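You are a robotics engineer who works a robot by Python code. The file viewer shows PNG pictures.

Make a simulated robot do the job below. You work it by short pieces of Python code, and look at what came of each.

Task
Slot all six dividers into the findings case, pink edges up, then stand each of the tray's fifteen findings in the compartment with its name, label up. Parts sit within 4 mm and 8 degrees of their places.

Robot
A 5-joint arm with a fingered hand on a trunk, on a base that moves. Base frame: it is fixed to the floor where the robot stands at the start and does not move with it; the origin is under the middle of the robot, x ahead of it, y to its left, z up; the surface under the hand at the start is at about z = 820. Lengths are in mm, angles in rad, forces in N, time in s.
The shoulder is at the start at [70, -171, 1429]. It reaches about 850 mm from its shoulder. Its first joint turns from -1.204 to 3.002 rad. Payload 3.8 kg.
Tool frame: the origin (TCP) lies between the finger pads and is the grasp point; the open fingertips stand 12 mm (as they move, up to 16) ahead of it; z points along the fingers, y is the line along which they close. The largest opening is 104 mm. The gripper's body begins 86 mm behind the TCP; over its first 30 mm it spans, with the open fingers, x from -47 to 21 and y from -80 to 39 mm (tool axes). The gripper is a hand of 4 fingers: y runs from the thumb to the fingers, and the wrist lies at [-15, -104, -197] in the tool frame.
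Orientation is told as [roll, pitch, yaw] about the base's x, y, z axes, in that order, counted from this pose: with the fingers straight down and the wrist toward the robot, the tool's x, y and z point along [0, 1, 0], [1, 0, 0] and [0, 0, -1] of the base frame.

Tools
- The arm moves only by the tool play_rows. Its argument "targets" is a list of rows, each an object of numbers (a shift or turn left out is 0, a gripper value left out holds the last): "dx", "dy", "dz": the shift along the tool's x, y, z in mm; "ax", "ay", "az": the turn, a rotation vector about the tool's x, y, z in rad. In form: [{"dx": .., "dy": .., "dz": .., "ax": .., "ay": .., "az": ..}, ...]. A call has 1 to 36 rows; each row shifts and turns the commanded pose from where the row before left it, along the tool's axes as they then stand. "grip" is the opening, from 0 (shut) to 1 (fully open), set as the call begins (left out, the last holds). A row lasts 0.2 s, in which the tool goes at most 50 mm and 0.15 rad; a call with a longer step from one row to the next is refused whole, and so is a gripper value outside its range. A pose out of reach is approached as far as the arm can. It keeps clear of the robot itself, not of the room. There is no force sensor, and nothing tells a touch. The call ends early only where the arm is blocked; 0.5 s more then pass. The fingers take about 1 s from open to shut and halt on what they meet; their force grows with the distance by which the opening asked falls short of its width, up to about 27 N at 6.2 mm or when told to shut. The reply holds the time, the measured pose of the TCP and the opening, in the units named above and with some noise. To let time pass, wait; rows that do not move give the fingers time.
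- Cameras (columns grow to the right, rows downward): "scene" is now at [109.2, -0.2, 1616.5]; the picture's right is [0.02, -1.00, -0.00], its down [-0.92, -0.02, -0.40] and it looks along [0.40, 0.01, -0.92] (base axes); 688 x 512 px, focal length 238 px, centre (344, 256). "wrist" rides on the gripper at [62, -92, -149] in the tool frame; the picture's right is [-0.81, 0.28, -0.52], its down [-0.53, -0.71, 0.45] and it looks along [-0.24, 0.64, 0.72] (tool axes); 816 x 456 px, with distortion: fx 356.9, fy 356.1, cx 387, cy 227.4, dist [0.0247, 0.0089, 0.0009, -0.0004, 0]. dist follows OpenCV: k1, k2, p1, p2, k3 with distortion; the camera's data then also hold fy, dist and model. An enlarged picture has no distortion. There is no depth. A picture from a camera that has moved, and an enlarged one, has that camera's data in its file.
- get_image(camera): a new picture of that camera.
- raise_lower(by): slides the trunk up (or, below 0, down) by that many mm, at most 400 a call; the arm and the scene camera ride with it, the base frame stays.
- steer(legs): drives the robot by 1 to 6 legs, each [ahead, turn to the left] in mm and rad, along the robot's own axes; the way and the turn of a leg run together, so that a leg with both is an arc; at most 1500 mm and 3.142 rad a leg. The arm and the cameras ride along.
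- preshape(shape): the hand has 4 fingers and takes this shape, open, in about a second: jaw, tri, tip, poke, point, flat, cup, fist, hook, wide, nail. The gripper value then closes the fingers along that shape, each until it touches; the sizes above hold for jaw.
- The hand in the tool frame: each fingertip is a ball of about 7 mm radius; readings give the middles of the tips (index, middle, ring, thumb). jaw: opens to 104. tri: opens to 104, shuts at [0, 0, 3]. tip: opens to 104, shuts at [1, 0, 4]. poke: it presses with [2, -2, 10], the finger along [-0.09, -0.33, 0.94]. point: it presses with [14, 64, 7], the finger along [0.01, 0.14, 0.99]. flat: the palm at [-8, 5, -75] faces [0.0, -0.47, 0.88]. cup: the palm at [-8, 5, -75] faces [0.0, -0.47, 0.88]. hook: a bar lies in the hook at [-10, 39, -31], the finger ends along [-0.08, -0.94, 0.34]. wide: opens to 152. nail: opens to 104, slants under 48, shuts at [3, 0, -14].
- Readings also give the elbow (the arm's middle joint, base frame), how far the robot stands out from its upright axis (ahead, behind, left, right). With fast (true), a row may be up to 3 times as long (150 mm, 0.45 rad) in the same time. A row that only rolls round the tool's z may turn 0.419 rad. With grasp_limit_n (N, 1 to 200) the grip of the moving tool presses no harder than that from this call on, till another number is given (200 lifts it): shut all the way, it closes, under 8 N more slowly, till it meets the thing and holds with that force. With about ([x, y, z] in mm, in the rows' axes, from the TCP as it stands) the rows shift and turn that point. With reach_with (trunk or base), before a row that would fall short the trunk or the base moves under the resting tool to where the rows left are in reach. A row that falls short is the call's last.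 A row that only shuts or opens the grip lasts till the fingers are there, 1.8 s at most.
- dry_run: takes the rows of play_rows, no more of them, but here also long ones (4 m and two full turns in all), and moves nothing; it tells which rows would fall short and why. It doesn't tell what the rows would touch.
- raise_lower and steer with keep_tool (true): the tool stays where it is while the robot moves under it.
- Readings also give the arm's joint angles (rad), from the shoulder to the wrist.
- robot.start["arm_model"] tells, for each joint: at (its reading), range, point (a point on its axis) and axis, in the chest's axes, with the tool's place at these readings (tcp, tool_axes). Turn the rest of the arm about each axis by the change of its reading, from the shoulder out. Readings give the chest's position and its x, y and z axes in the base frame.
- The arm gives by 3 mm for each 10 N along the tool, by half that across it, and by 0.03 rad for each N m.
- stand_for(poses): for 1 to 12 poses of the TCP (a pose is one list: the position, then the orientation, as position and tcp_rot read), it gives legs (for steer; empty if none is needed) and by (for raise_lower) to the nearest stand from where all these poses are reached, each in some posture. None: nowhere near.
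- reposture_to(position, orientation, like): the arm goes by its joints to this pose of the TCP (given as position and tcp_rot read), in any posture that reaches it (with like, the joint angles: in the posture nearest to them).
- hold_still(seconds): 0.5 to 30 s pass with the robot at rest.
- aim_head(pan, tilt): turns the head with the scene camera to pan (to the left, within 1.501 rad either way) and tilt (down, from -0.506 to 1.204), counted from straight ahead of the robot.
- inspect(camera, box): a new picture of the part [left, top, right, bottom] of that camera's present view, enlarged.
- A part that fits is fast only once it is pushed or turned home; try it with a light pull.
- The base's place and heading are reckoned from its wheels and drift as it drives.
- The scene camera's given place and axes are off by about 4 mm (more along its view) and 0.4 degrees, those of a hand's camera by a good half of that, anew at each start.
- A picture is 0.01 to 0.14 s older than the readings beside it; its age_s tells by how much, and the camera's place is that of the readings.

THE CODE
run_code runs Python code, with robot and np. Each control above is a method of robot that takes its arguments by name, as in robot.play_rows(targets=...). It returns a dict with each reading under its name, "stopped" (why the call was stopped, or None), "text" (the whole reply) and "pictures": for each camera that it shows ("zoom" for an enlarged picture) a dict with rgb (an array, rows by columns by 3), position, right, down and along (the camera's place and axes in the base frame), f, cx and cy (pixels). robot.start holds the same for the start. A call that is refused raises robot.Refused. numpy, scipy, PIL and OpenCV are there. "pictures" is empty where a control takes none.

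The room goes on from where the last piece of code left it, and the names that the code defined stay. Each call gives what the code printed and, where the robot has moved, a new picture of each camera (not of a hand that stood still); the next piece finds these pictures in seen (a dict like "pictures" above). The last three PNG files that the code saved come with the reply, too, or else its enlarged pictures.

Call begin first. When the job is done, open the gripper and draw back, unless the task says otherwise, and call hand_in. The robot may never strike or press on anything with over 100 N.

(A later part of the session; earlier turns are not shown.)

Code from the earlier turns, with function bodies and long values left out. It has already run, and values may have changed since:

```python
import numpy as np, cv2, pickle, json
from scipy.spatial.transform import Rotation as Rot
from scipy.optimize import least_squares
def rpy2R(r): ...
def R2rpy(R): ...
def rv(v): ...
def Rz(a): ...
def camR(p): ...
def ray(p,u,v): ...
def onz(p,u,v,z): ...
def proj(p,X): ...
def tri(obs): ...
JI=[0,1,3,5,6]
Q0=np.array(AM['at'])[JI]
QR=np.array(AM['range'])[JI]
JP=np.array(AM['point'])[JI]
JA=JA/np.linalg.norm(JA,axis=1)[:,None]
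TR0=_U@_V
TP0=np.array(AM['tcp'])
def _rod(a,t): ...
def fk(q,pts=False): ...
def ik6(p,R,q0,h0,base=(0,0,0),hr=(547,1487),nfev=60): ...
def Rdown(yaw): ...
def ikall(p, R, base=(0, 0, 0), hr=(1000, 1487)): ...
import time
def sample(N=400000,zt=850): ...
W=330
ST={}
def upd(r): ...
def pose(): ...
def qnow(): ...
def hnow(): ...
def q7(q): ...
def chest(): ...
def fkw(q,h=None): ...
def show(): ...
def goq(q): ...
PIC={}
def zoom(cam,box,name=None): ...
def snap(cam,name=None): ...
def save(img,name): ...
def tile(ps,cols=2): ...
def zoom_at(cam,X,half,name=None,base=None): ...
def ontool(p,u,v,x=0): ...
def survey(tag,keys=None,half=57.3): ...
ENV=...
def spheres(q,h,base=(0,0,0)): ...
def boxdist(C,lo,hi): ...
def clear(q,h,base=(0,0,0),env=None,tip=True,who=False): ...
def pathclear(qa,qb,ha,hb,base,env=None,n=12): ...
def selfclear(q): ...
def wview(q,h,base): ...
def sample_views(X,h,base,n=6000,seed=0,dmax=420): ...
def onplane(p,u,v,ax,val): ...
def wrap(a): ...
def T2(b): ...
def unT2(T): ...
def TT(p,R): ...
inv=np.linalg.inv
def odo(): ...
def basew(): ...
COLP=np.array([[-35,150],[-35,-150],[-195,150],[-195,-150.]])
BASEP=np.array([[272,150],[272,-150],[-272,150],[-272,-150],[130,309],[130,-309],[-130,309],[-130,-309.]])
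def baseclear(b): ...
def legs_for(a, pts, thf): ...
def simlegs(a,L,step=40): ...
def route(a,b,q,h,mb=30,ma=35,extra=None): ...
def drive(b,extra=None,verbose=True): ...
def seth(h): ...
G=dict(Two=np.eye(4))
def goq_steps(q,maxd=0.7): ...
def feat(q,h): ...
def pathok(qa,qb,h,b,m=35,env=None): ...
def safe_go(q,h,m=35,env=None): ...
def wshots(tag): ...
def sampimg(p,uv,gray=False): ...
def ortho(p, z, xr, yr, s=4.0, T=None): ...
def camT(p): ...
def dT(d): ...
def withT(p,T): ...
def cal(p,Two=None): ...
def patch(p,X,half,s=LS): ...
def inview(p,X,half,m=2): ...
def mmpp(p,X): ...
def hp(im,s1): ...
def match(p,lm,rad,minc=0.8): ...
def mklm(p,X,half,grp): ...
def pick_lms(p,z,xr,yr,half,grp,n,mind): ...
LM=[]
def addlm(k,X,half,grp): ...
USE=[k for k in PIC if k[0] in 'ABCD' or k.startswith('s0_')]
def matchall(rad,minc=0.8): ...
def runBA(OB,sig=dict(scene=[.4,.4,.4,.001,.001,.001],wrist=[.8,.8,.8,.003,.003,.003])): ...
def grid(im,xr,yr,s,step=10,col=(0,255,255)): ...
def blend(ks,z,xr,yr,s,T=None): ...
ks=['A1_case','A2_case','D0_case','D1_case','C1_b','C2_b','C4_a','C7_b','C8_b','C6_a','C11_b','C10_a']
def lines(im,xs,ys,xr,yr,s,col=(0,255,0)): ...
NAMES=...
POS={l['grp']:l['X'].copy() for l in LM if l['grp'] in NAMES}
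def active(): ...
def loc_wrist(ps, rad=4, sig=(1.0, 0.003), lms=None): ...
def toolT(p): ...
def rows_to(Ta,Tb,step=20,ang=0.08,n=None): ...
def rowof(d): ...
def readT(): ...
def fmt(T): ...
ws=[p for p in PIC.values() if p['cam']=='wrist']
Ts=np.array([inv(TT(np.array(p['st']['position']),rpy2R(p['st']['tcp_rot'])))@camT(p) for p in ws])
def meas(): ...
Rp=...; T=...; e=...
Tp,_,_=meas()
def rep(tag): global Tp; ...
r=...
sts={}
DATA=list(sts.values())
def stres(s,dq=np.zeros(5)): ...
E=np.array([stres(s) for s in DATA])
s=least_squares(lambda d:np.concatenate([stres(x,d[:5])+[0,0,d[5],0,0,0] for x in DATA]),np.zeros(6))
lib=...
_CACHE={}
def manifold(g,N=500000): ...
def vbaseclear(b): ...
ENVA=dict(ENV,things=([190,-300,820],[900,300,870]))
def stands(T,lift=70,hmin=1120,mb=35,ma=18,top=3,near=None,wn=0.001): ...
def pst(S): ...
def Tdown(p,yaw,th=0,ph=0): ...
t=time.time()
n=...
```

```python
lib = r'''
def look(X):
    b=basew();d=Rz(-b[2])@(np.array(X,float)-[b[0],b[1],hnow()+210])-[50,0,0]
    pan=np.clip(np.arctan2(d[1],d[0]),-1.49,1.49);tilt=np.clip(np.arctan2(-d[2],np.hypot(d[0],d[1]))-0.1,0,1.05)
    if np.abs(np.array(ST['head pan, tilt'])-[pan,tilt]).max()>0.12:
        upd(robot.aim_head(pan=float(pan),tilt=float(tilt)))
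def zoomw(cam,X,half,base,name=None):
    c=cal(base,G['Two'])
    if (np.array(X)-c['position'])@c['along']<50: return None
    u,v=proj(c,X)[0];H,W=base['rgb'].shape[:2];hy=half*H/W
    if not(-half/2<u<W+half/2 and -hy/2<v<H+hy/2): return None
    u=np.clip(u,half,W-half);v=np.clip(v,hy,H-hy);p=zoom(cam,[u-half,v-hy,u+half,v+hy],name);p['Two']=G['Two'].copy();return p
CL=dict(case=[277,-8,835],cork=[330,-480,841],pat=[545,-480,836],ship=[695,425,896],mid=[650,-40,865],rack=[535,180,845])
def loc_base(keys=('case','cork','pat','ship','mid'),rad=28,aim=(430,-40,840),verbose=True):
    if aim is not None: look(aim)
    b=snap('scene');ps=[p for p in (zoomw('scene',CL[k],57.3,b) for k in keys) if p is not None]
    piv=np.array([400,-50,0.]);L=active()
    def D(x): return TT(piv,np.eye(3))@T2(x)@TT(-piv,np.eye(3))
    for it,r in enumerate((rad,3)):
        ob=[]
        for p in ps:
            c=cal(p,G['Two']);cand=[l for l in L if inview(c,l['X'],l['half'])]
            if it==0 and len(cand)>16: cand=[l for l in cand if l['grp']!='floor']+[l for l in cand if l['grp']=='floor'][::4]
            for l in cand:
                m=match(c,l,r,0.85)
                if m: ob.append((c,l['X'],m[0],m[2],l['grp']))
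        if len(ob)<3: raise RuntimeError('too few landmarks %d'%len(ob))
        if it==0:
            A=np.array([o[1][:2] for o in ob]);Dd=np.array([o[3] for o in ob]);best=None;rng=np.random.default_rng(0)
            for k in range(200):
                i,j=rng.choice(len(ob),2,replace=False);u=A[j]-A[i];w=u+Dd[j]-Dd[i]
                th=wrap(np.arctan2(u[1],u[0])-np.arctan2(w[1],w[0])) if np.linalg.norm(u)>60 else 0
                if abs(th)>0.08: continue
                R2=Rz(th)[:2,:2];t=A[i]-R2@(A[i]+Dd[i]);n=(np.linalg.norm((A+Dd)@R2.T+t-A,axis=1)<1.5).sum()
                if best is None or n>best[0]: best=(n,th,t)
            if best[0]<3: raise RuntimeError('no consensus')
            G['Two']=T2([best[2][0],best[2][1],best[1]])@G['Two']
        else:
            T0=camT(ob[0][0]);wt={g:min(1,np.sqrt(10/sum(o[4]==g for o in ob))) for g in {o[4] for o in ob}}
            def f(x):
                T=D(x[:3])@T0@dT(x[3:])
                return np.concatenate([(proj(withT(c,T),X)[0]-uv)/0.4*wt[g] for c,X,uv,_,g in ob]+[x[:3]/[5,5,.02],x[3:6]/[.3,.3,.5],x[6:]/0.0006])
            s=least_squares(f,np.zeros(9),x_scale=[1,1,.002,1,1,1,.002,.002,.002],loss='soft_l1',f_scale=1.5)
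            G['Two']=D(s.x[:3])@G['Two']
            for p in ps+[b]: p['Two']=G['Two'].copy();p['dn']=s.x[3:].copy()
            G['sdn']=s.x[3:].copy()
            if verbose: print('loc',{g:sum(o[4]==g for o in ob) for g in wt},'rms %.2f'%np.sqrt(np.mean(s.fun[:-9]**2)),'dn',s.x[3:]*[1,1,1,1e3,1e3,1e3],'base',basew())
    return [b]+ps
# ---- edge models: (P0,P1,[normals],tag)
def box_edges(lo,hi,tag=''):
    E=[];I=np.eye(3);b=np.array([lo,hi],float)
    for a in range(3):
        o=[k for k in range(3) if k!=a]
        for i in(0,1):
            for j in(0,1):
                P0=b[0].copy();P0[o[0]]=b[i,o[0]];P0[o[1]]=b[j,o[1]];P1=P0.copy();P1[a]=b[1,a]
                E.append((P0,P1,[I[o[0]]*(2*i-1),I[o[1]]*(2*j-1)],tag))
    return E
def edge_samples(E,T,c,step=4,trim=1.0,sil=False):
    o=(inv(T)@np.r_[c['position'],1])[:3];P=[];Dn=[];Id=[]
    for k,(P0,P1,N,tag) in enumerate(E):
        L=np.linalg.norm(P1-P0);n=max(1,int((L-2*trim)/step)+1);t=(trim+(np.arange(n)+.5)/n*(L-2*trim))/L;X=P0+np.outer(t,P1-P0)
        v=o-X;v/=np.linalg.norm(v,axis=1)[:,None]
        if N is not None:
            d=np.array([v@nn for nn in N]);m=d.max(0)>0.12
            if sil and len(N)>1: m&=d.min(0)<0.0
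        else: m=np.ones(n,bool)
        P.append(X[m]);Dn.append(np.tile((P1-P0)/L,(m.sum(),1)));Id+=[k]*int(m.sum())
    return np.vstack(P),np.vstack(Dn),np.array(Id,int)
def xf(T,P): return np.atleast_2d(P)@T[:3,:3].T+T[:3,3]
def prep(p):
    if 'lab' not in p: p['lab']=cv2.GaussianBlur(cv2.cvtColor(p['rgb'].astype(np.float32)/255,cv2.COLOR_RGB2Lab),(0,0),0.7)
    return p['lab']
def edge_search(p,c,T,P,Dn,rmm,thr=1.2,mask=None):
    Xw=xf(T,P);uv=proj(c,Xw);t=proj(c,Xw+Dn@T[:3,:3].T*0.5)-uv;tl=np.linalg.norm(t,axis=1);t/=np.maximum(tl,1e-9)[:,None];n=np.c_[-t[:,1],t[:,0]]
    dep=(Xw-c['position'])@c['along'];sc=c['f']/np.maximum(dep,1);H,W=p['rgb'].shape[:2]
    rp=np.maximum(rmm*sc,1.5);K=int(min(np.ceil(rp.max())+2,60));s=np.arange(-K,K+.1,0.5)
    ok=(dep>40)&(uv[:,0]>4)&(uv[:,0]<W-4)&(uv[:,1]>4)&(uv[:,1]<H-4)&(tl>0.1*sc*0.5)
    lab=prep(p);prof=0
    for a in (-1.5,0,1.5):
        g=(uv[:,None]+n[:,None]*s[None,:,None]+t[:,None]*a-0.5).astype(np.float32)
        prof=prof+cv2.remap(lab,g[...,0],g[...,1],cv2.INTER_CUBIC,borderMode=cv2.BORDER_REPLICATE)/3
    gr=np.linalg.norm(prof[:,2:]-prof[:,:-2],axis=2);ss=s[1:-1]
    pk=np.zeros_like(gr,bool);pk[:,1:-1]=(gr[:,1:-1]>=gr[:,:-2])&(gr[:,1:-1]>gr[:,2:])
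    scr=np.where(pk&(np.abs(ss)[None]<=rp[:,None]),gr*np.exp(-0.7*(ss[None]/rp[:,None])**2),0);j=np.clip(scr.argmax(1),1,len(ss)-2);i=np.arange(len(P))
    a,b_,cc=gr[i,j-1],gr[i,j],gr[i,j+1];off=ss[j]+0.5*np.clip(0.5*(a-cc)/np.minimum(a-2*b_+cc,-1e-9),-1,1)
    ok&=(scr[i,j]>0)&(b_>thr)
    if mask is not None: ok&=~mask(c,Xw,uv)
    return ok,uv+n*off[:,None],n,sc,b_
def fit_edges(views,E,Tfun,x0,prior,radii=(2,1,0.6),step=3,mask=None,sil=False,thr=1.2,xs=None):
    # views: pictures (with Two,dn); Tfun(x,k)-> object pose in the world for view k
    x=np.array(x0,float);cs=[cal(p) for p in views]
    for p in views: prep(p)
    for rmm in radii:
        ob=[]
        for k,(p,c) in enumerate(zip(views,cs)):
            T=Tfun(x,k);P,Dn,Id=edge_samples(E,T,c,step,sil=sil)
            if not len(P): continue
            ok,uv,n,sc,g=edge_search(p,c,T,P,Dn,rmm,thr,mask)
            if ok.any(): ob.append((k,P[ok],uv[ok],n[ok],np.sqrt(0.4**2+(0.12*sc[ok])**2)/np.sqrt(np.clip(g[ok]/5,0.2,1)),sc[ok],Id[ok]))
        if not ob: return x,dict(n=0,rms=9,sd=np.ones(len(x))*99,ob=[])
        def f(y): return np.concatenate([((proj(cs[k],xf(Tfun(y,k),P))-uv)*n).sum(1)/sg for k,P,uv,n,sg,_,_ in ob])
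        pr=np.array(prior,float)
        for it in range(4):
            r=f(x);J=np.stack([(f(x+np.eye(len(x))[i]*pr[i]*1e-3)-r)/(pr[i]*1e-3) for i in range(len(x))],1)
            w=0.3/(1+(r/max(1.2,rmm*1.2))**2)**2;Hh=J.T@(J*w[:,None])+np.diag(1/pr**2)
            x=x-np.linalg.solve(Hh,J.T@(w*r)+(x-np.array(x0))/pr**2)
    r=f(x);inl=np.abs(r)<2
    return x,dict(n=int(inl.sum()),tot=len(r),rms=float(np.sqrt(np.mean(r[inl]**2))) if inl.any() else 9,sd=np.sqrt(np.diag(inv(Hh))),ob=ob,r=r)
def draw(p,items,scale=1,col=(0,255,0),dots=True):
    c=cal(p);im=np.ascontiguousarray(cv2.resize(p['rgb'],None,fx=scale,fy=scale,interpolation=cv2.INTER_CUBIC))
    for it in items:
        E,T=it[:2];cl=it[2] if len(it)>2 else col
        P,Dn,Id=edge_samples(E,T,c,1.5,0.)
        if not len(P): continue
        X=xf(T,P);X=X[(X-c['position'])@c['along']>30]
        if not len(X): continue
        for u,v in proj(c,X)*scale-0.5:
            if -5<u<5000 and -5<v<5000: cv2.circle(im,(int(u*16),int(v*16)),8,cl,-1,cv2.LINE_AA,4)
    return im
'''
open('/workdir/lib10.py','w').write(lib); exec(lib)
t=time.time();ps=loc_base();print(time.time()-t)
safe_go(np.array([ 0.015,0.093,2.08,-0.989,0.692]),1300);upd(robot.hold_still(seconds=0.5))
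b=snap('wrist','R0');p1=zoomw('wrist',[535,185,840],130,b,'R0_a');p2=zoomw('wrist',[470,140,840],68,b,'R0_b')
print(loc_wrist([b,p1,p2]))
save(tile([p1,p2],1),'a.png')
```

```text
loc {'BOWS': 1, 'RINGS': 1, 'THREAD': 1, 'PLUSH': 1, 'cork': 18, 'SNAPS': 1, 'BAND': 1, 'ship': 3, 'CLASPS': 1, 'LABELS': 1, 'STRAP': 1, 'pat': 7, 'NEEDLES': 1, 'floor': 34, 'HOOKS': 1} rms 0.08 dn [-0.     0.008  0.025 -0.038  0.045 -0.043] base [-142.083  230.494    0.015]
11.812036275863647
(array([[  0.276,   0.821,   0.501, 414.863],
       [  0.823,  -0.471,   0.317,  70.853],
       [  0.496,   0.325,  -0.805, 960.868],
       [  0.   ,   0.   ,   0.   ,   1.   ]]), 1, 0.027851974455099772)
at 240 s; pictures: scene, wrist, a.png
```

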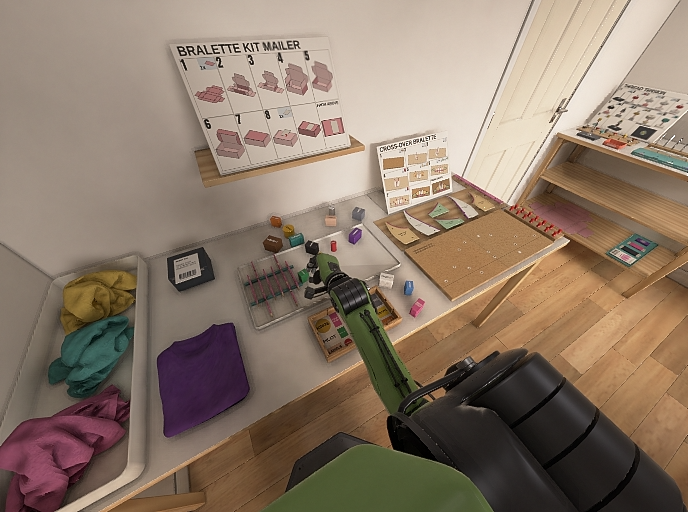

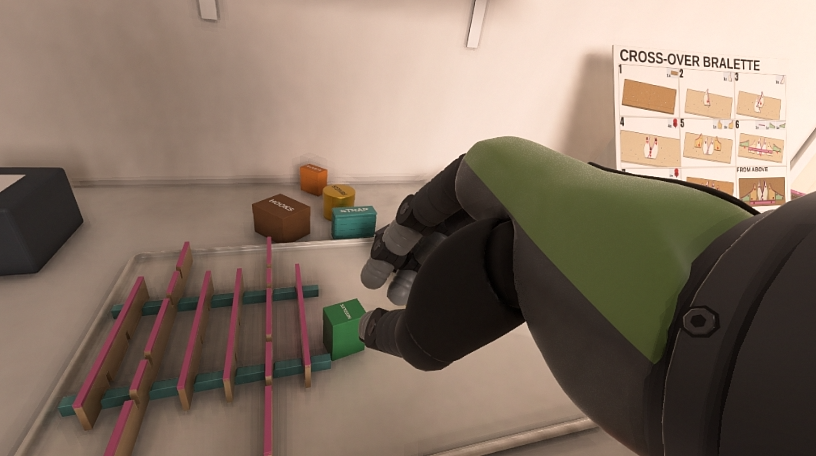

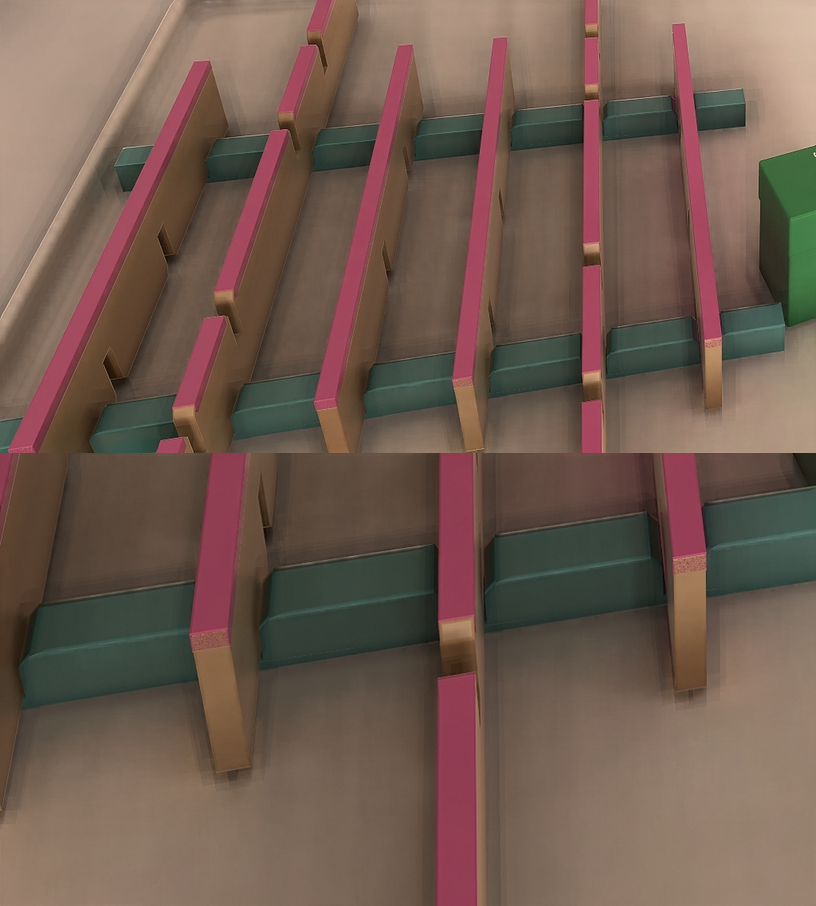

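```python
def div_edges(L,H,notches=(),long=True,t=4.1,pink=2.5,nw=4.6,ch=1.5,nd=13):
    E=[];ex,ey,ez=np.eye(3);a=L/2
    def e(p,q,N,tag): E.append((np.array(p,float),np.array(q,float),N,tag))
    cuts=[-a]+[v for n in sorted(notches) for v in (n-nw/2-ch,n+nw/2+ch)]+[a];segs=list(zip(cuts[::2],cuts[1::2]))
    for s in (-1,1):
        y=s*t/2
        for x0,x1 in (segs if long else [(-a,a)]):
            e([x0,y,0],[x1,y,0],[ez,s*ey],'top');e([x0,y,-pink],[x1,y,-pink],[s*ey],'pink')
        for x0,x1 in ([(-a,a)] if long else segs): e([x0,y,-H],[x1,y,-H],[-ez,s*ey],'bot')
        for k in(-1,1): e([k*a,y,0],[k*a,y,-H],[k*ex,s*ey],'end')
        for n in notches:
            for k in(-1,1):
                if long: e([n+k*nw/2,y,-pink-1],[n+k*nw/2,y,-nd],[s*ey],'notch')
                else: e([n+k*nw/2,y,-H+2.5],[n+k*nw/2,y,-H+nd],[s*ey],'notch')
            z=-nd if long else -H+nd;e([n-nw/2,y,z],[n+nw/2,y,z],[s*ey],'notchb')
    for x0,x1 in (segs if long else [(-a,a)]):
        e([x0,-t/2,0],[x0,t/2,0],[ez,-ex],'topx');e([x1,-t/2,0],[x1,t/2,0],[ez,ex],'topx')
    for k in(-1,1): e([k*a,-t/2,-H],[k*a,t/2,-H],[-ez,k*ex],'botx')
    return E
NL=(65,33,-33,-73);NS=(8,-32)
# divider frame: x along it; notches as they must sit in the case (long: x = case y; short: x = case x)
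DV=dict(S1=TT([533,246.2,854.4],Rz(0.015)),L1=TT([533.7,218,854.4],Rz(0.015+np.pi)),S2=TT([534,190.2,854.4],Rz(0.015+np.pi)),S3=TT([534.5,162.2,854.4],Rz(0.015)),L2=TT([535,134.2,854.4],Rz(0.015)),S4=TT([535.3,106.2,854.4],Rz(0.015+np.pi)))
views=[PIC[k] for k in ['s0_rack','A1_rack','A2_rack','D0_rack','D3_rack','B1_rack','C2_a','C9_a','C10_b','C0_a']]
for n,T0 in DV.items():
    lg=n[0]=='L';E=div_edges(244.8 if lg else 130.8,26,NL if lg else NS,lg)
    Tf=lambda x,k:T0@dT(x[:6])@np.diag([1+x[6],1+x[7],1+x[8],1])
    x,info=fit_edges(views,E,Tf,np.zeros(9),[2,2,2,.02,.01,.02,.01,.1,.08],radii=(2,1.2,0.7,0.5))
    print(n,x[:3],x[3:6]*1e3,'L',(1+x[6])*(244.8 if lg else 130.8),'t',4.1*(1+x[7]),'H',26*(1+x[8]),info['n'],info['tot'],round(info['rms'],2),(T0@dT(x[:6]))[:3,3])
    DV[n]=T0@dT(x[:6])
```

```text
S1 [ 0.681 -0.035  0.079] [18.71   0.297  0.644] L 130.28331416762364 t 4.190874344649037 H 27.250345476173532 1624 1711 0.71 [533.681 246.175 854.479]
L1 [-0.092 -0.174  0.094] [-6.008  0.128  0.346] L 244.13143292293847 t 4.2504704986885695 H 25.894223844561356 2737 2989 0.66 [533.79  218.175 854.494]
S2 [-0.272  0.037  0.17 ] [-9.633  0.747  0.545] L 130.14967699062416 t 4.2945318171393385 H 26.066127707963833 1702 1860 0.67 [534.273 190.167 854.57 ]
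S3 [0.21  0.006 0.071] [5.09  0.779 0.759] L 130.3479105482049 t 4.250727091401055 H 25.81132398928316 1746 1881 0.64 [534.71  162.21  854.471]
L2 [0.196 0.012 0.001] [6.184 0.294 0.476] L 244.38627934764364 t 4.290243761296308 H 25.919252547197047 2716 2759 0.59 [535.196 134.215 854.401]
S4 [-0.361  0.013  0.019] [-6.415 -1.383  0.801] L 130.40740788973477 t 4.304013777574878 H 25.936304605329358 1358 1408 0.5 [535.661 106.192 854.419]
at 240 s; pictures: none, as the robot has not moved
```

```python
lib = r'''
CELL={}
for i,(x,dx) in enumerate(((36,48),(-12,32),(-48,24))):
    for j,(y,dy) in enumerate(((93,48),(49,24),(0,58),(-53,32),(-97,40))): CELL[NAMES[i*5+j]]=(x,y,dx,dy)
ROUND=('RINGS','SLIDERS','THREAD')
def circ(cx,cy,r,z,N,tag,n=24):
    a=np.linspace(0,2*np.pi,n+1);r=r*(1+(np.pi/n)**2/3)
    return [(np.array([cx+r*np.cos(a[i]),cy+r*np.sin(a[i]),z]),np.array([cx+r*np.cos(a[i+1]),cy+r*np.sin(a[i+1]),z]),N(( a[i]+a[i+1])/2),tag) for i in range(n)]
def case_edges(prints=True):
    E=[];ex,ey,ez=np.eye(3)
    def e(p,q,N,tag): E.append((np.array(p,float),np.array(q,float),N,tag))
    for s in(-1,1):
        e([s*70,-127,28],[s*70,127,28],[ez,s*ex],'rim');e([-70,s*127,28],[70,s*127,28],[ez,s*ey],'rim')
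        c=[-119]+[v for n in sorted(NL) for v in(n-3.8,n+3.8)]+[119]
        for a,b in zip(c[::2],c[1::2]): e([s*62,a,28],[s*62,b,28],[ez,-s*ex],'liner')
        for v in c[1:-1]: e([s*62,v,28],[s*66,v,28],[ez],'slot')
        c=[-62]+[v for n in sorted(NS) for v in(n-3.8,n+3.8)]+[62]
        for a,b in zip(c[::2],c[1::2]): e([a,s*119,28],[b,s*119,28],[ez,-s*ey],'liner')
        for v in c[1:-1]: e([v,s*119,28],[v,s*123,28],[ez],'slot')
        for k in(-1,1): e([s*70,k*127,-5],[s*70,k*127,28],[s*ex,k*ey],'corner')
    if prints:
      for n,(x,y,dx,dy) in CELL.items():
        if n in('PICOT','SLIDERS'): continue
        if n in ROUND: E+=circ(x,y,dx/2,0,lambda a:[ez],'print')
        else:
            for s in(-1,1):
                e([x+s*dx/2,y-dy/2,0],[x+s*dx/2,y+dy/2,0],[ez],'print');e([x-dx/2,y+s*dy/2,0],[x+dx/2,y+s*dy/2,0],[ez],'print')
    return E
CASEB=[([62,-127,-6],[70,127,28]),([-70,-127,-6],[-62,127,28]),([-70,119,-6],[70,127,28]),([-70,-127,-6],[70,-119,28])]
def item_edges(n,sides=True):
    dx,dy=SZ[n];ez=np.eye(3)[2]
    if n in ROUND: return circ(0,0,dx/2,0,lambda a:[ez,np.array([np.cos(a),np.sin(a),0])],'top')
    E=box_edges([-dx/2,-dy/2,-40],[dx/2,dy/2,0]);o=[]
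    for P0,P1,N,_ in E:
        if P0[2]==0 and P1[2]==0: o.append((P0,P1,N,'top'))
        elif sides and P0[2]==P1[2]: o.append((P0,P1,N,'bot'))
        elif sides and n not in SPOOL: o.append((P0,P1,N,'side'))
    return o
SPOOL=('FOLD','PLUSH','PICOT','BAND','STRAP')
def objE(n):
    if n=='case': return case_edges()
    if n in CELL: return item_edges(n)
    return div_edges(244.2,26,NL,True,4.2) if n[0]=='L' else div_edges(130.2,26,NS,False,4.2)
def objB(n):
    if n=='case': return CASEB
    if n in CELL:
        dx,dy=SZ[n];k=0.9 if n in ROUND else 1
        return [([-dx/2*k,-dy/2*k,-40],[dx/2*k,dy/2*k,0])]
    a=122 if n[0]=='L' else 65
    return [([-a,-2,-26],[a,2,0])]
def hand_caps(st):
    f=np.array(st['fingertips']);C=[];r=[]
    def seg(a,b,ra,rb):
        for t in np.linspace(0,1,max(2,int(np.linalg.norm(np.array(b)-a)/5))): C.append(np.array(a)*(1-t)+np.array(b)*t);r.append(ra*(1-t)+rb*t)
    for t in f[:3]:
        if t[2]>-25: seg(t,t+[0,11,-12.5],9,9.5);seg(t+[0,11,-12.5],t+[0,17,-37],9.5,10);seg(t+[0,17,-37],[t[0],30,-78],10,12)
        else: seg(t,[t[0],0,-30],9,10);seg([t[0],0,-30],[t[0],24,-38],10,11);seg([t[0],24,-38],[t[0],30,-78],11,12)
    t=f[3];k=np.array([0,-30+0.55*t[1],-48]);seg(t,t+[0,-9,-18],10,11);seg(t+[0,-9,-18],k,11,14);seg(k,[3,-25,-98],17,22)
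    return np.array(C),np.array(r)
def ray_sph(o,X,C,r):
    d=X-o;L=np.linalg.norm(d,axis=1);d=d/L[:,None];oc=C-o;t=d@oc.T;d2=(oc**2).sum(1)[None]-t**2
    return ((d2<r[None]**2)&(t<L[:,None]+4)&(t>0)).any(1)
def ray_box(o,X,T,lo,hi,sh=0.4):
    Ti=inv(T);o=xf(Ti,o)[0];d=xf(Ti,X)-o;L=np.linalg.norm(d,axis=1);d=np.where(np.abs(d)<1e-9,1e-9,d)
    t1=(np.array(lo)+sh-o)/d;t2=(np.array(hi)-sh-o)/d;a=np.minimum(t1,t2).max(1);b=np.maximum(t1,t2).min(1)
    return (a<b)&(a<1-1.0/L)&(b>0)
def mkmask(skip=(),world=None,hand=True):
    world=world or W
    def mask(c,X,uv):
        o=c['position'];m=np.zeros(len(X),bool);st=c['st']
        for n,T in world.items():
            if n in skip: continue
            for lo,hi in objB(n): m|=ray_box(o,X,T,lo,hi,-0.6 if n!='case' else 0.4)
        if hand:
            if c['cam']=='wrist':
                Tt=camT(c)@inv(G['Ttc']@dT(G['mount']['wrist']));cc=(X-o)@camR(c);m|=cc[:,0]/cc[:,2]>0.2
                C,r=hand_caps(st);m|=ray_sph(o,X,xf(Tt,C),r)
            else:
                Two=c.get('Two',G['Two']);Tt=Two@TT(np.array(st['position']),rpy2R(st['tcp_rot']));C,r=hand_caps(st);m|=ray_sph(o,X,xf(Tt,C),r)
                M=np.array(st['chest axes']).T;Tch=Two@TT(st['chest position'],M);C,r=spheres(np.array(st['joint angles'])[JI],0);k=np.r_[0:12,13:18]
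                m|=ray_sph(o,X,xf(Tch,C[k]),r[k]*0.92);m|=ray_box(o,X,Tch,[-100,-105,-150],[150,105,45])
        return m
    return mask
def fit_obj(n,views,prior=(2,2,1,.01,.01,.03),radii=(2,1.2,0.7,0.5),T0=None,E=None,**k):
    T0=W[n] if T0 is None else T0
    x,info=fit_edges(views,E or objE(n),lambda x,k:T0@dT(x),np.zeros(6),prior,radii,mask=mkmask([n] if n!='case' else []),**k)
    return T0@dT(x),x,info
def yawof(T): return np.arctan2(T[1,0]-T[0,1],T[0,0]+T[1,1])
'''
open('/workdir/lib11.py','w').write(lib); exec(lib)
SZ={n:((c[2]-0.5,)*2 if n in ROUND else (c[2]-1.5,c[3]-1.5)) for n,c in CELL.items()}
W=dict(case=G['Tc'].copy());
for n,T in DV.items(): W[n]=TT(T[:3,3],Rz(yawof(T)))
# rough corners read from the rectified tiles (tile px, 5 px/mm); item frame: x = up of the label's text, y = to its left
txt=dict(RINGS=108,FOLD=108,HOOKS=-48,PLUSH=-142,BOWS=-147,PICOT=-42,NEEDLES=103,BAND=28,SLIDERS=130,SNAPS=115,LABELS=148,THREAD=-1,STRAP=3.5,CHALK=56,CLASPS=-47)
ctr=dict(RINGS=(182,187),FOLD=(554,173),HOOKS=(910,190),PLUSH=(1259,183),BOWS=(1614,184),PICOT=(179,543),NEEDLES=(545,540),BAND=(900,540),SLIDERS=(1262,541),SNAPS=(1617,538),LABELS=(180,898),THREAD=(540,901),STRAP=(899,902),CHALK=(1257,898),CLASPS=(1616,898))
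for i,n in enumerate(NAMES):
    u,v=ctr[n];u-=359*(i%5);v-=359*(i//5);X=POS[n]+[36-v/5,36-u/5,0];X[2]=868.5 if X[2]>865 else 862.5
    W[n]=TT(X,Rz(np.radians(txt[n])))
views=[PIC[k] for k in USE if '_' in k]
vc=[PIC[k] for k in ks]
T,x,info=fit_obj('case',vc,(1,1,1,.002,.002,.01),(1,0.7,0.5));print('case',x,info['n'],info['rms']);W['case']=T;G['Tc']=T
for n in NAMES:
    T0=W[n];vs=[p for p in views if inview(cal(p),T0[:3,3],15)]
    Tf=lambda x,k:T0@TT(x[:3],Rz(x[3]))@np.diag([1+x[4],1+(x[4] if n in ROUND else x[5]),1,1])
    x,info=fit_edges(vs,item_edges(n,False),Tf,np.zeros(6),[2,2,1,1e-4 if n in ROUND else .05,.05,.05],(2,1.2,.7,.5),mask=mkmask([n]),step=2)
    W[n]=T0@TT(x[:3],Rz(x[3]));s=(SZ[n][0]*(1+x[4]),SZ[n][1]*(1+(x[4] if n in ROUND else x[5])))
    print(n,W[n][:3,3],round(np.degrees(yawof(W[n])),1),np.round(s,2),CELL[n][2:],len(vs),info['n'],info['tot'],round(info['rms'],2));SZ[n]=s
```

```text
case [ 0.035  0.066  0.119 -0.    -0.002  0.   ] 8267 0.6556743393868666
RINGS [766.059  38.8   862.22 ] 108.0 [47.55 47.55] (48, 48) 10 647 693 0.69
FOLD [ 221.577 -208.179  862.281] 109.9 [46.73 22.08] (48, 24) 7 358 378 0.63
HOOKS [722.749 121.033 862.32 ] -48.8 [46.69 56.6 ] (48, 58) 14 1182 1200 0.31
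PLUSH [624.281  -9.294 867.936] -141.6 [47.93 31.83] (48, 32) 20 1140 1434 0.66
BOWS [ 738.213 -288.874  862.01 ] -145.6 [47.05 38.77] (48, 40) 6 432 467 0.5
PICOT [ 358.859 -181.887  862.194] -42.0 [29.51 46.39] (32, 48) 18 1092 1185 0.46
NEEDLES [508.082  71.557 868.193] 103.6 [31.82 22.88] (32, 24) 17 817 832 0.37
BAND [ 608.693 -196.882  868.018] 27.8 [29.69 55.38] (32, 58) 15 1099 1108 0.39
SLIDERS [ 817.354 -189.487  861.835] 130.0 [31.31 31.31] (32, 32) 9 390 419 0.65
SNAPS [548.756 -18.734 868.315] 115.9 [30.77 38.83] (32, 40) 19 1162 1253 0.36
LABELS [ 750.623 -152.503  862.292] 148.6 [22.62 46.5 ] (24, 48) 10 658 679 0.43
THREAD [594.882 -89.884 868.12 ] -1.0 [23.11 23.11] (24, 24) 19 380 408 0.6
STRAP [701.958  27.93  862.349] 4.0 [21.67 56.77] (24, 58) 13 951 955 0.51
CHALK [ 296.966 -233.732  862.119] 56.5 [23.17 31.01] (24, 32) 12 565 579 0.56
CLASPS [856.216  68.055 862.381] -46.3 [22.79 38.86] (24, 40) 8 407 416 0.36
at 240 s; pictures: none, as the robot has not moved
```

```python
lib = r'''
def jac(q):
    p,R,P,A=fk(q,True);return np.cross(A,p-P).T,A.T,p,R
def solve_here(T,q0,h0,b=None,wrot=(300,300,300),hr=(1080,1486),wh=0.003):
    b=basew() if b is None else b;Tl=inv(T2(b))@T
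    def f(x):
        p,R=fk(x[:5]);e=Rot.from_matrix(Tl[:3,:3].T@R).as_rotvec()
        return np.r_[p+[0,0,x[5]*300]-Tl[:3,3],e*np.array(wrot),(x[:5]-q0)*0.7,(x[5]*300-h0)*wh]
    lo=np.r_[QR[:,0]+0.03,hr[0]/300];hi=np.r_[QR[:,1]-0.03,hr[1]/300]
    s=least_squares(f,np.clip(np.r_[q0,h0/300],lo+1e-4,hi-1e-4),bounds=(lo,hi))
    return s.x[:5],s.x[5]*300,s.fun[:3],np.degrees(s.fun[3:6]/np.array(wrot))
def travel(o,lift,extra=None):
    hq=min(1486,o['h']+lift);b0=basew()
    def can_arm(qa,qb,h,b): return pathok(qa,qb,h,b,35)
    for hh in (hq,min(1486,hq+60),1486):
        hh=max(hh,hnow()) if hh!=hq or hnow()<hq+150 else hh
        if can_arm(qnow(),o['q'],hh,b0) and route(b0,o['b'],o['q'],hh,extra=extra) is not None:
            if hh>hnow(): seth(hh)
            goq_steps(o['q']);seth(hh);drive(o['b'],extra);return
        if can_arm(qnow(),o['q'],hh,o['b']) and route(b0,o['b'],qnow(),hh,extra=extra) is not None:
            seth(hh);drive(o['b'],extra);goq_steps(o['q']);return
    hh=1486
    for bm in ([-450,150,0.6],[-550,100,0.3],[-650,0,0.8],[-700,100,0]):
        if route(b0,bm,qnow(),hh,extra=extra) is not None and can_arm(qnow(),o['q'],hh,bm) and route(bm,o['b'],o['q'],hh,extra=extra) is not None:
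            seth(hh);drive(bm,extra);goq_steps(o['q']);drive(o['b'],extra);return
    raise RuntimeError('no travel plan')
def settle_above(T,o,lift,wrot=(300,300,300),tol=0.6):
    q,h,ep,er=solve_here(T,o['q'],o['h'],wrot=wrot,hr=(1080,1486-min(lift,50)))
    print('ik q',q,'h %.1f'%h,'ep',ep,'er',er,'clear',clear(q,h,basew(),{k:v for k,v in ENV.items() if k!='table'},False,True))
    if np.abs(er).max()>tol or np.abs(ep).max()>1: raise RuntimeError('ik off')
    hh=min(1486,h+lift)
    if hh>hnow(): seth(hh)
    if min(pathclear(qnow(),q,hnow(),hnow(),basew()),99)<5: raise RuntimeError('path low')
    goq(q);seth(hh);return q,h
def wviews(pts,tag=None):
    b=snap('wrist',tag);b['Two']=G['Two'].copy();ps=[p for p in (zoomw('wrist',X,half,b) for X,half in pts) if p is not None]
    return b,ps
def wbox(boxes):
    ps=[zoom('wrist',bx) for bx in boxes]
    for p in ps:p['Two']=G['Two'].copy()
    return ps
def loc_tool(ps,names,world=None,radii=(3,1.5,0.8,0.5),sig=(1.,0.002),verbose=True):
    world=world or W
    for p in ps: p.pop('dn',None)
    E=[]
    for n in names:
        T=world[n];E+=[(xf(T,a)[0],xf(T,b)[0],None if N is None else [T[:3,:3]@v for v in N],t) for a,b,N,t in objE(n)]
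    C=camT(cal(ps[0]));Ci=inv(C)
    x,info=fit_edges(ps,E,lambda x,k:C@inv(dT(x))@Ci,np.zeros(6),[sig[0]]*3+[sig[1]]*3,radii,mask=mkmask([],world))
    for p in ps:p['dn']=x.copy()
    T=toolT(ps[0])
    if verbose: print('tool',fmt(T),'dn',x*[1,1,1,1e3,1e3,1e3],info['n'],info.get('tot'),round(info['rms'],2))
    return T
def nudge(Tm,Td,Tt=None,wrot=(150,150,150),move=True,zarm=0.0):
    # Tm: measured pose of the controlled frame, Td: wanted, Tt: tool pose; the arm fixes x,y and turn; returns z still to go
    Tt=Tm if Tt is None else Tt;q=qnow();Jv,Jw,p,R=jac(q);Rb=Rz(basew()[2]);Jv=Rb@Jv;Jw=Rb@Jw
    r=Tm[:3,3]-Tt[:3,3];Jv=Jv+np.cross(Jw.T,r).T
    ep=Td[:3,3]-Tm[:3,3];ew=Rot.from_matrix(Td[:3,:3]@Tm[:3,:3].T).as_rotvec();Wr=np.diag(wrot)@Td[:3,:3].T
    A=np.vstack([Jv[:2]*3,Wr@Jw,np.eye(5)*6,Jv[2:]*max(zarm,0.01)]);y=np.r_[ep[:2]*3,Wr@ew,np.zeros(5),0]
    dq=np.linalg.lstsq(A,y,rcond=None)[0];dz=float(Jv[2]@dq);rem=np.degrees(Td[:3,:3].T@(ew-Jw@dq))
    print('nudge ep',ep,'ew',np.degrees(Td[:3,:3].T@ew),'dq',dq,'arm dz %.1f'%dz,'left',rem)
    if move:
        if dz<-1.5: upd(robot.raise_lower(by=-dz))
        n=max(1,int(np.ceil(np.abs(dq).max()/0.03)),int(np.ceil(np.linalg.norm(ep[:2])/4)));Ts=[TT(*fk(q+dq*i/n)) for i in range(n+1)]
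        upd(robot.play_rows(targets=[rowof(inv(a)@b) for a,b in zip(Ts,Ts[1:])]))
        if dz>1.5: upd(robot.raise_lower(by=-dz))
    return dz
def grip(mm,lim=None):
    k={} if lim is None else dict(grasp_limit_n=lim)
    upd(robot.play_rows(targets=[{}],grip=float(np.clip(mm/104.,0,1)),**k))
def down(d): upd(robot.raise_lower(by=-float(d)))
def overlay(ps,names,world=None,extra=(),name='a.png',cols=2):
    world=world or W
    save(tile([draw(p,[(objE(n),world[n]) for n in names]+list(extra)) for p in ps],cols),name)
'''
open('/workdir/lib12.py','w').write(lib); exec(lib)
Tg=Tdown(W['L1'][:3,3]+[0,0,-1.0],np.pi/2+0.0155)
S=stands(Tg,90,near=basew());pst(S)
o=S[0];travel(o,110);ps=loc_base();show()
```

```text
b [-109.  241.] 55 q [-0.98  1.68  1.29  0.64  1.16] h 1268 score 2.63 arm 104 base 171 self 164 room 12.3 dh 10 dq 0.04
  b [-40. 331.] 44 q [-1.03  1.7   1.46  0.57  1.01] h 1289 score 2.60 arm 104 base 120 self 165 room 10.1 dh 9 dq 0.04
  b [-133.  182.] 72 q [-0.98  1.41  1.05  0.72  1.14] h 1311 score 2.52 arm 104 base 167 self 144 room 8.6 dh 10 dq 0.04
legs [[0.0, 0.279], [34.757, 0.0], [0.0, 0.668]]
base [-107.497  239.947    0.952] wanted [-108.91   240.742    0.961]
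loc {'cork': 20, 'ship': 3, 'pat': 7, 'CHALK': 2, 'HOOKS': 1} rms 0.10 dn [-0.    -0.016 -0.056  0.079  0.065 -0.059] base [-107.776  241.28     0.963]
t 253.6 p [526.5, 219.5, 1023.8] rpy [-0.001, 0.001, 1.577] open 10.4 q [-0.981  1.684  1.297  0.635  1.168] h 1437.9 base [-115.7, 242.7, 0.95]
at 254 s; pictures: scene, wrist, 376_zoom.png, 377_zoom.png, 378_zoom.png
```

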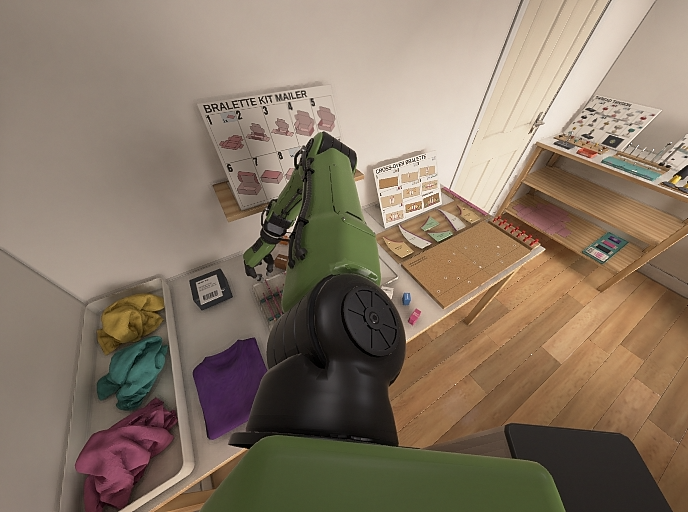

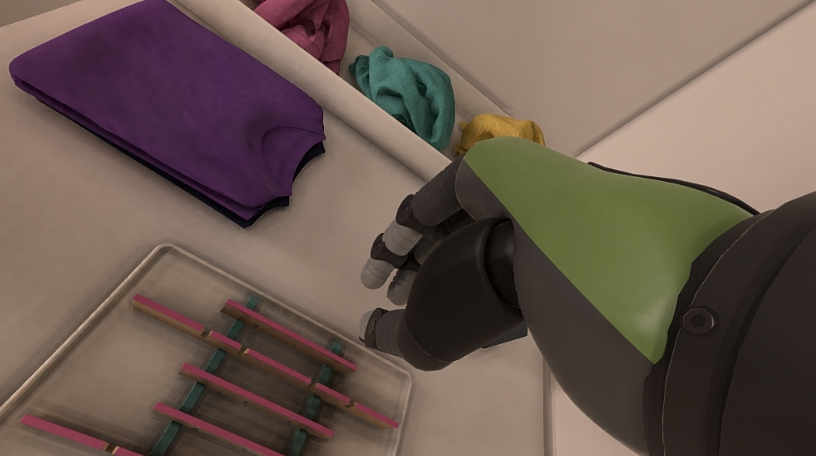

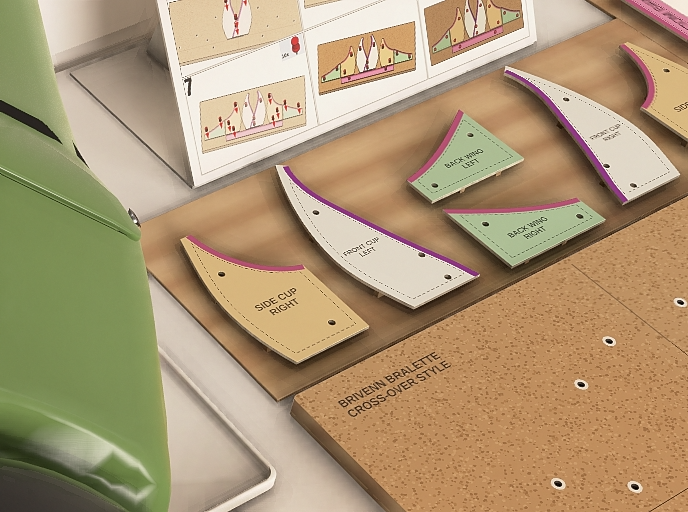

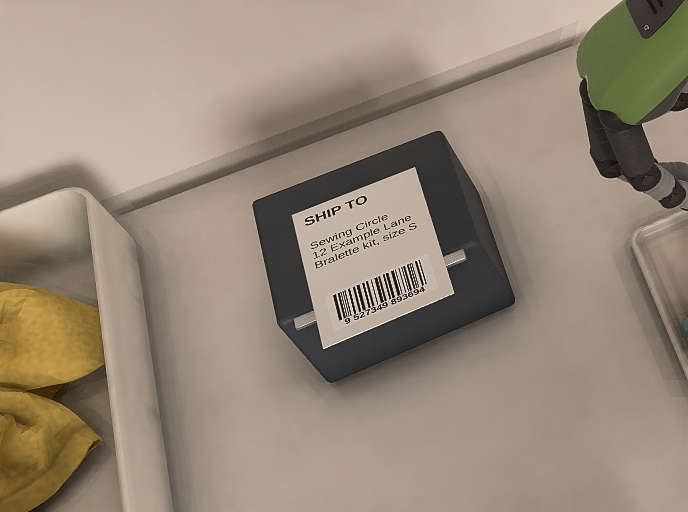

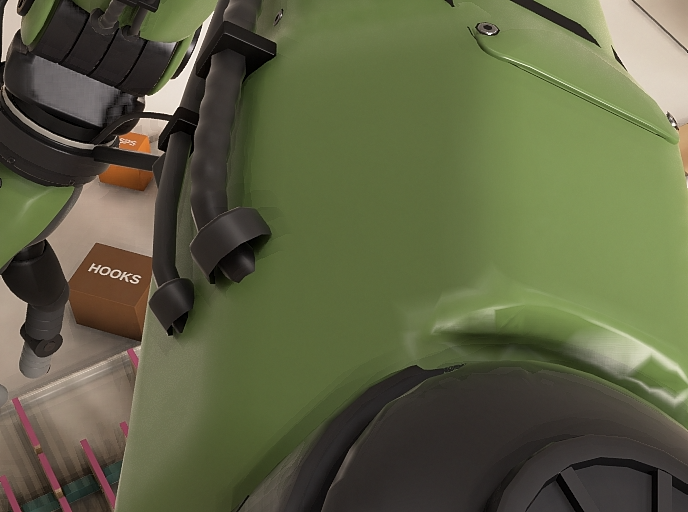

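```python
grip(4);grip(8.5)
q,h=settle_above(Tg,o,35);show();print(ST['fingertips'])
DIVS=['S1','L1','S2','S3','L2','S4']
ps=wbox([[60,130,468,358],[250,220,454,334+0],[100,228,508,456]])
T=loc_tool(ps,DIVS);print(fmt(Tg))
overlay(ps,DIVS)
```

```text
ik q [-0.983  1.674  1.292  0.639  1.16 ] h 1269.8 ep [ 0. -0. -0.] er [ 0.  0. -0.] clear (40.253276350329415, 'cloth', 18)
t 258.1 p [525.6, 215.6, 889.2] rpy [-0.003, 0.003, 1.575] open 7.5 q [-0.984  1.677  1.292  0.637  1.161] h 1306.5 base [-115.7, 242.7, 0.95]
[[9.1, 10.9, 3.6], [-8.6, 11.7, 4.2], [-25.6, -6.3, -55.2], [0.1, -11.8, 3.3]]
tool [534.45 217.41 889.37  -0.18   0.38  90.91] dn [ 2.    -0.826  0.424 -3.939  0.446 -0.602] 837 891 0.67
[533.79 218.18 853.49   0.     0.    90.89]
at 258 s; pictures: scene, wrist, a.png
```

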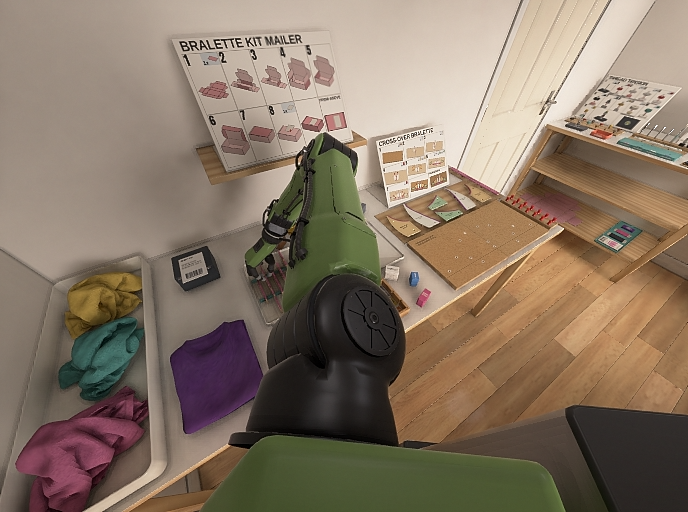

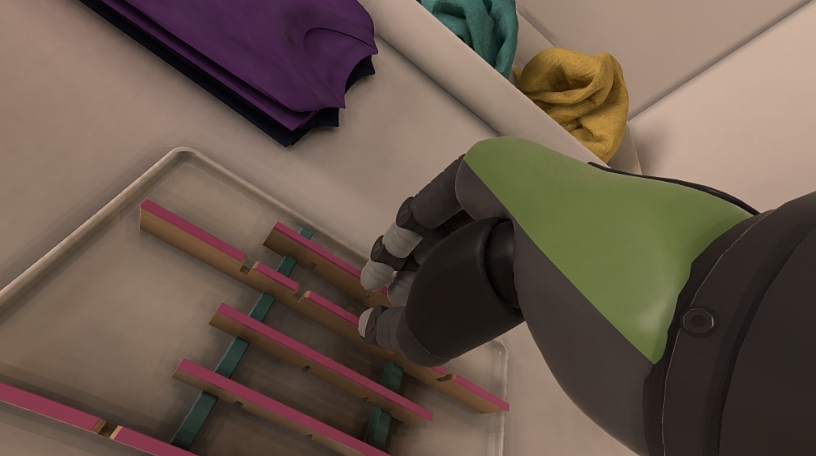

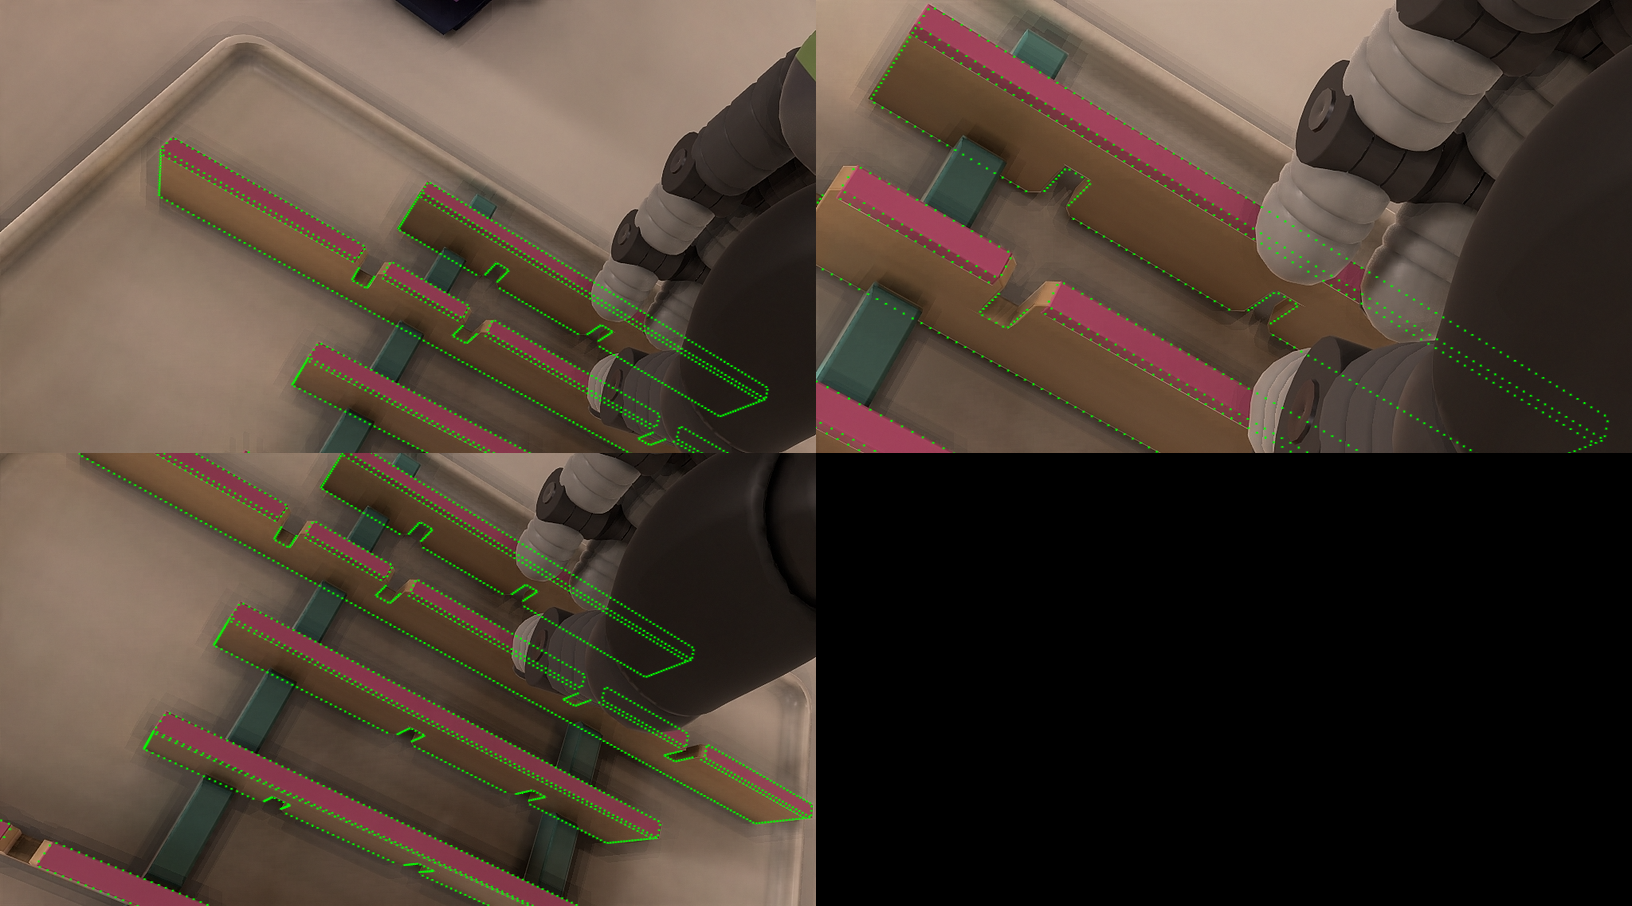

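```python
def drawtips(im,p,r=7,col=(255,255,0)):
    c=cal(p);T=toolT(p)
    for t in np.array(p['st']['fingertips'])[[0,1,3]]:
        X=xf(T,t)[0];d=X-c['position'];d/=np.linalg.norm(d);a=np.cross(d,[0,0,1.]);a/=np.linalg.norm(a);b=np.cross(d,a)
        for u,v in proj(c,[X+r*(a*np.cos(k)+b*np.sin(k)) for k in np.linspace(0,6.28,40)])-0.5: cv2.circle(im,(int(u*16),int(v*16)),10,col,-1,cv2.LINE_AA,4)
    return im
nudge(T,Tg);down(T[2,3]-Tg[2,3]-15)
ps=wbox([[60,130,468,358],[300,240,470,335],[100,228,508,456]])
T=loc_tool(ps,DIVS);print(fmt(Tg),ST['fingertips'])
save(tile([drawtips(draw(p,[(objE('L1'),W['L1'])]),p) for p in ps[:2]]),'a.png')
```

```text
nudge ep [ -0.656   0.764 -35.872] ew [-0.385  0.182  0.026] dq [ 0.004 -0.004 -0.     0.006  0.   ] arm dz 0.7 left [-0.001  0.001 -0.   ]
tool [532.9  218.05 868.43  -0.05  -0.45  90.93] dn [ 0.14   0.063 -0.17  -0.01  -1.412 -0.824] 389 390 0.39
[533.79 218.18 853.49   0.     0.    90.89] [[9.1, 10.9, 3.6], [-8.6, 11.7, 4.2], [-25.6, -6.3, -55.2], [0.1, -11.8, 3.3]]
at 260 s; pictures: scene, wrist, a.png
```

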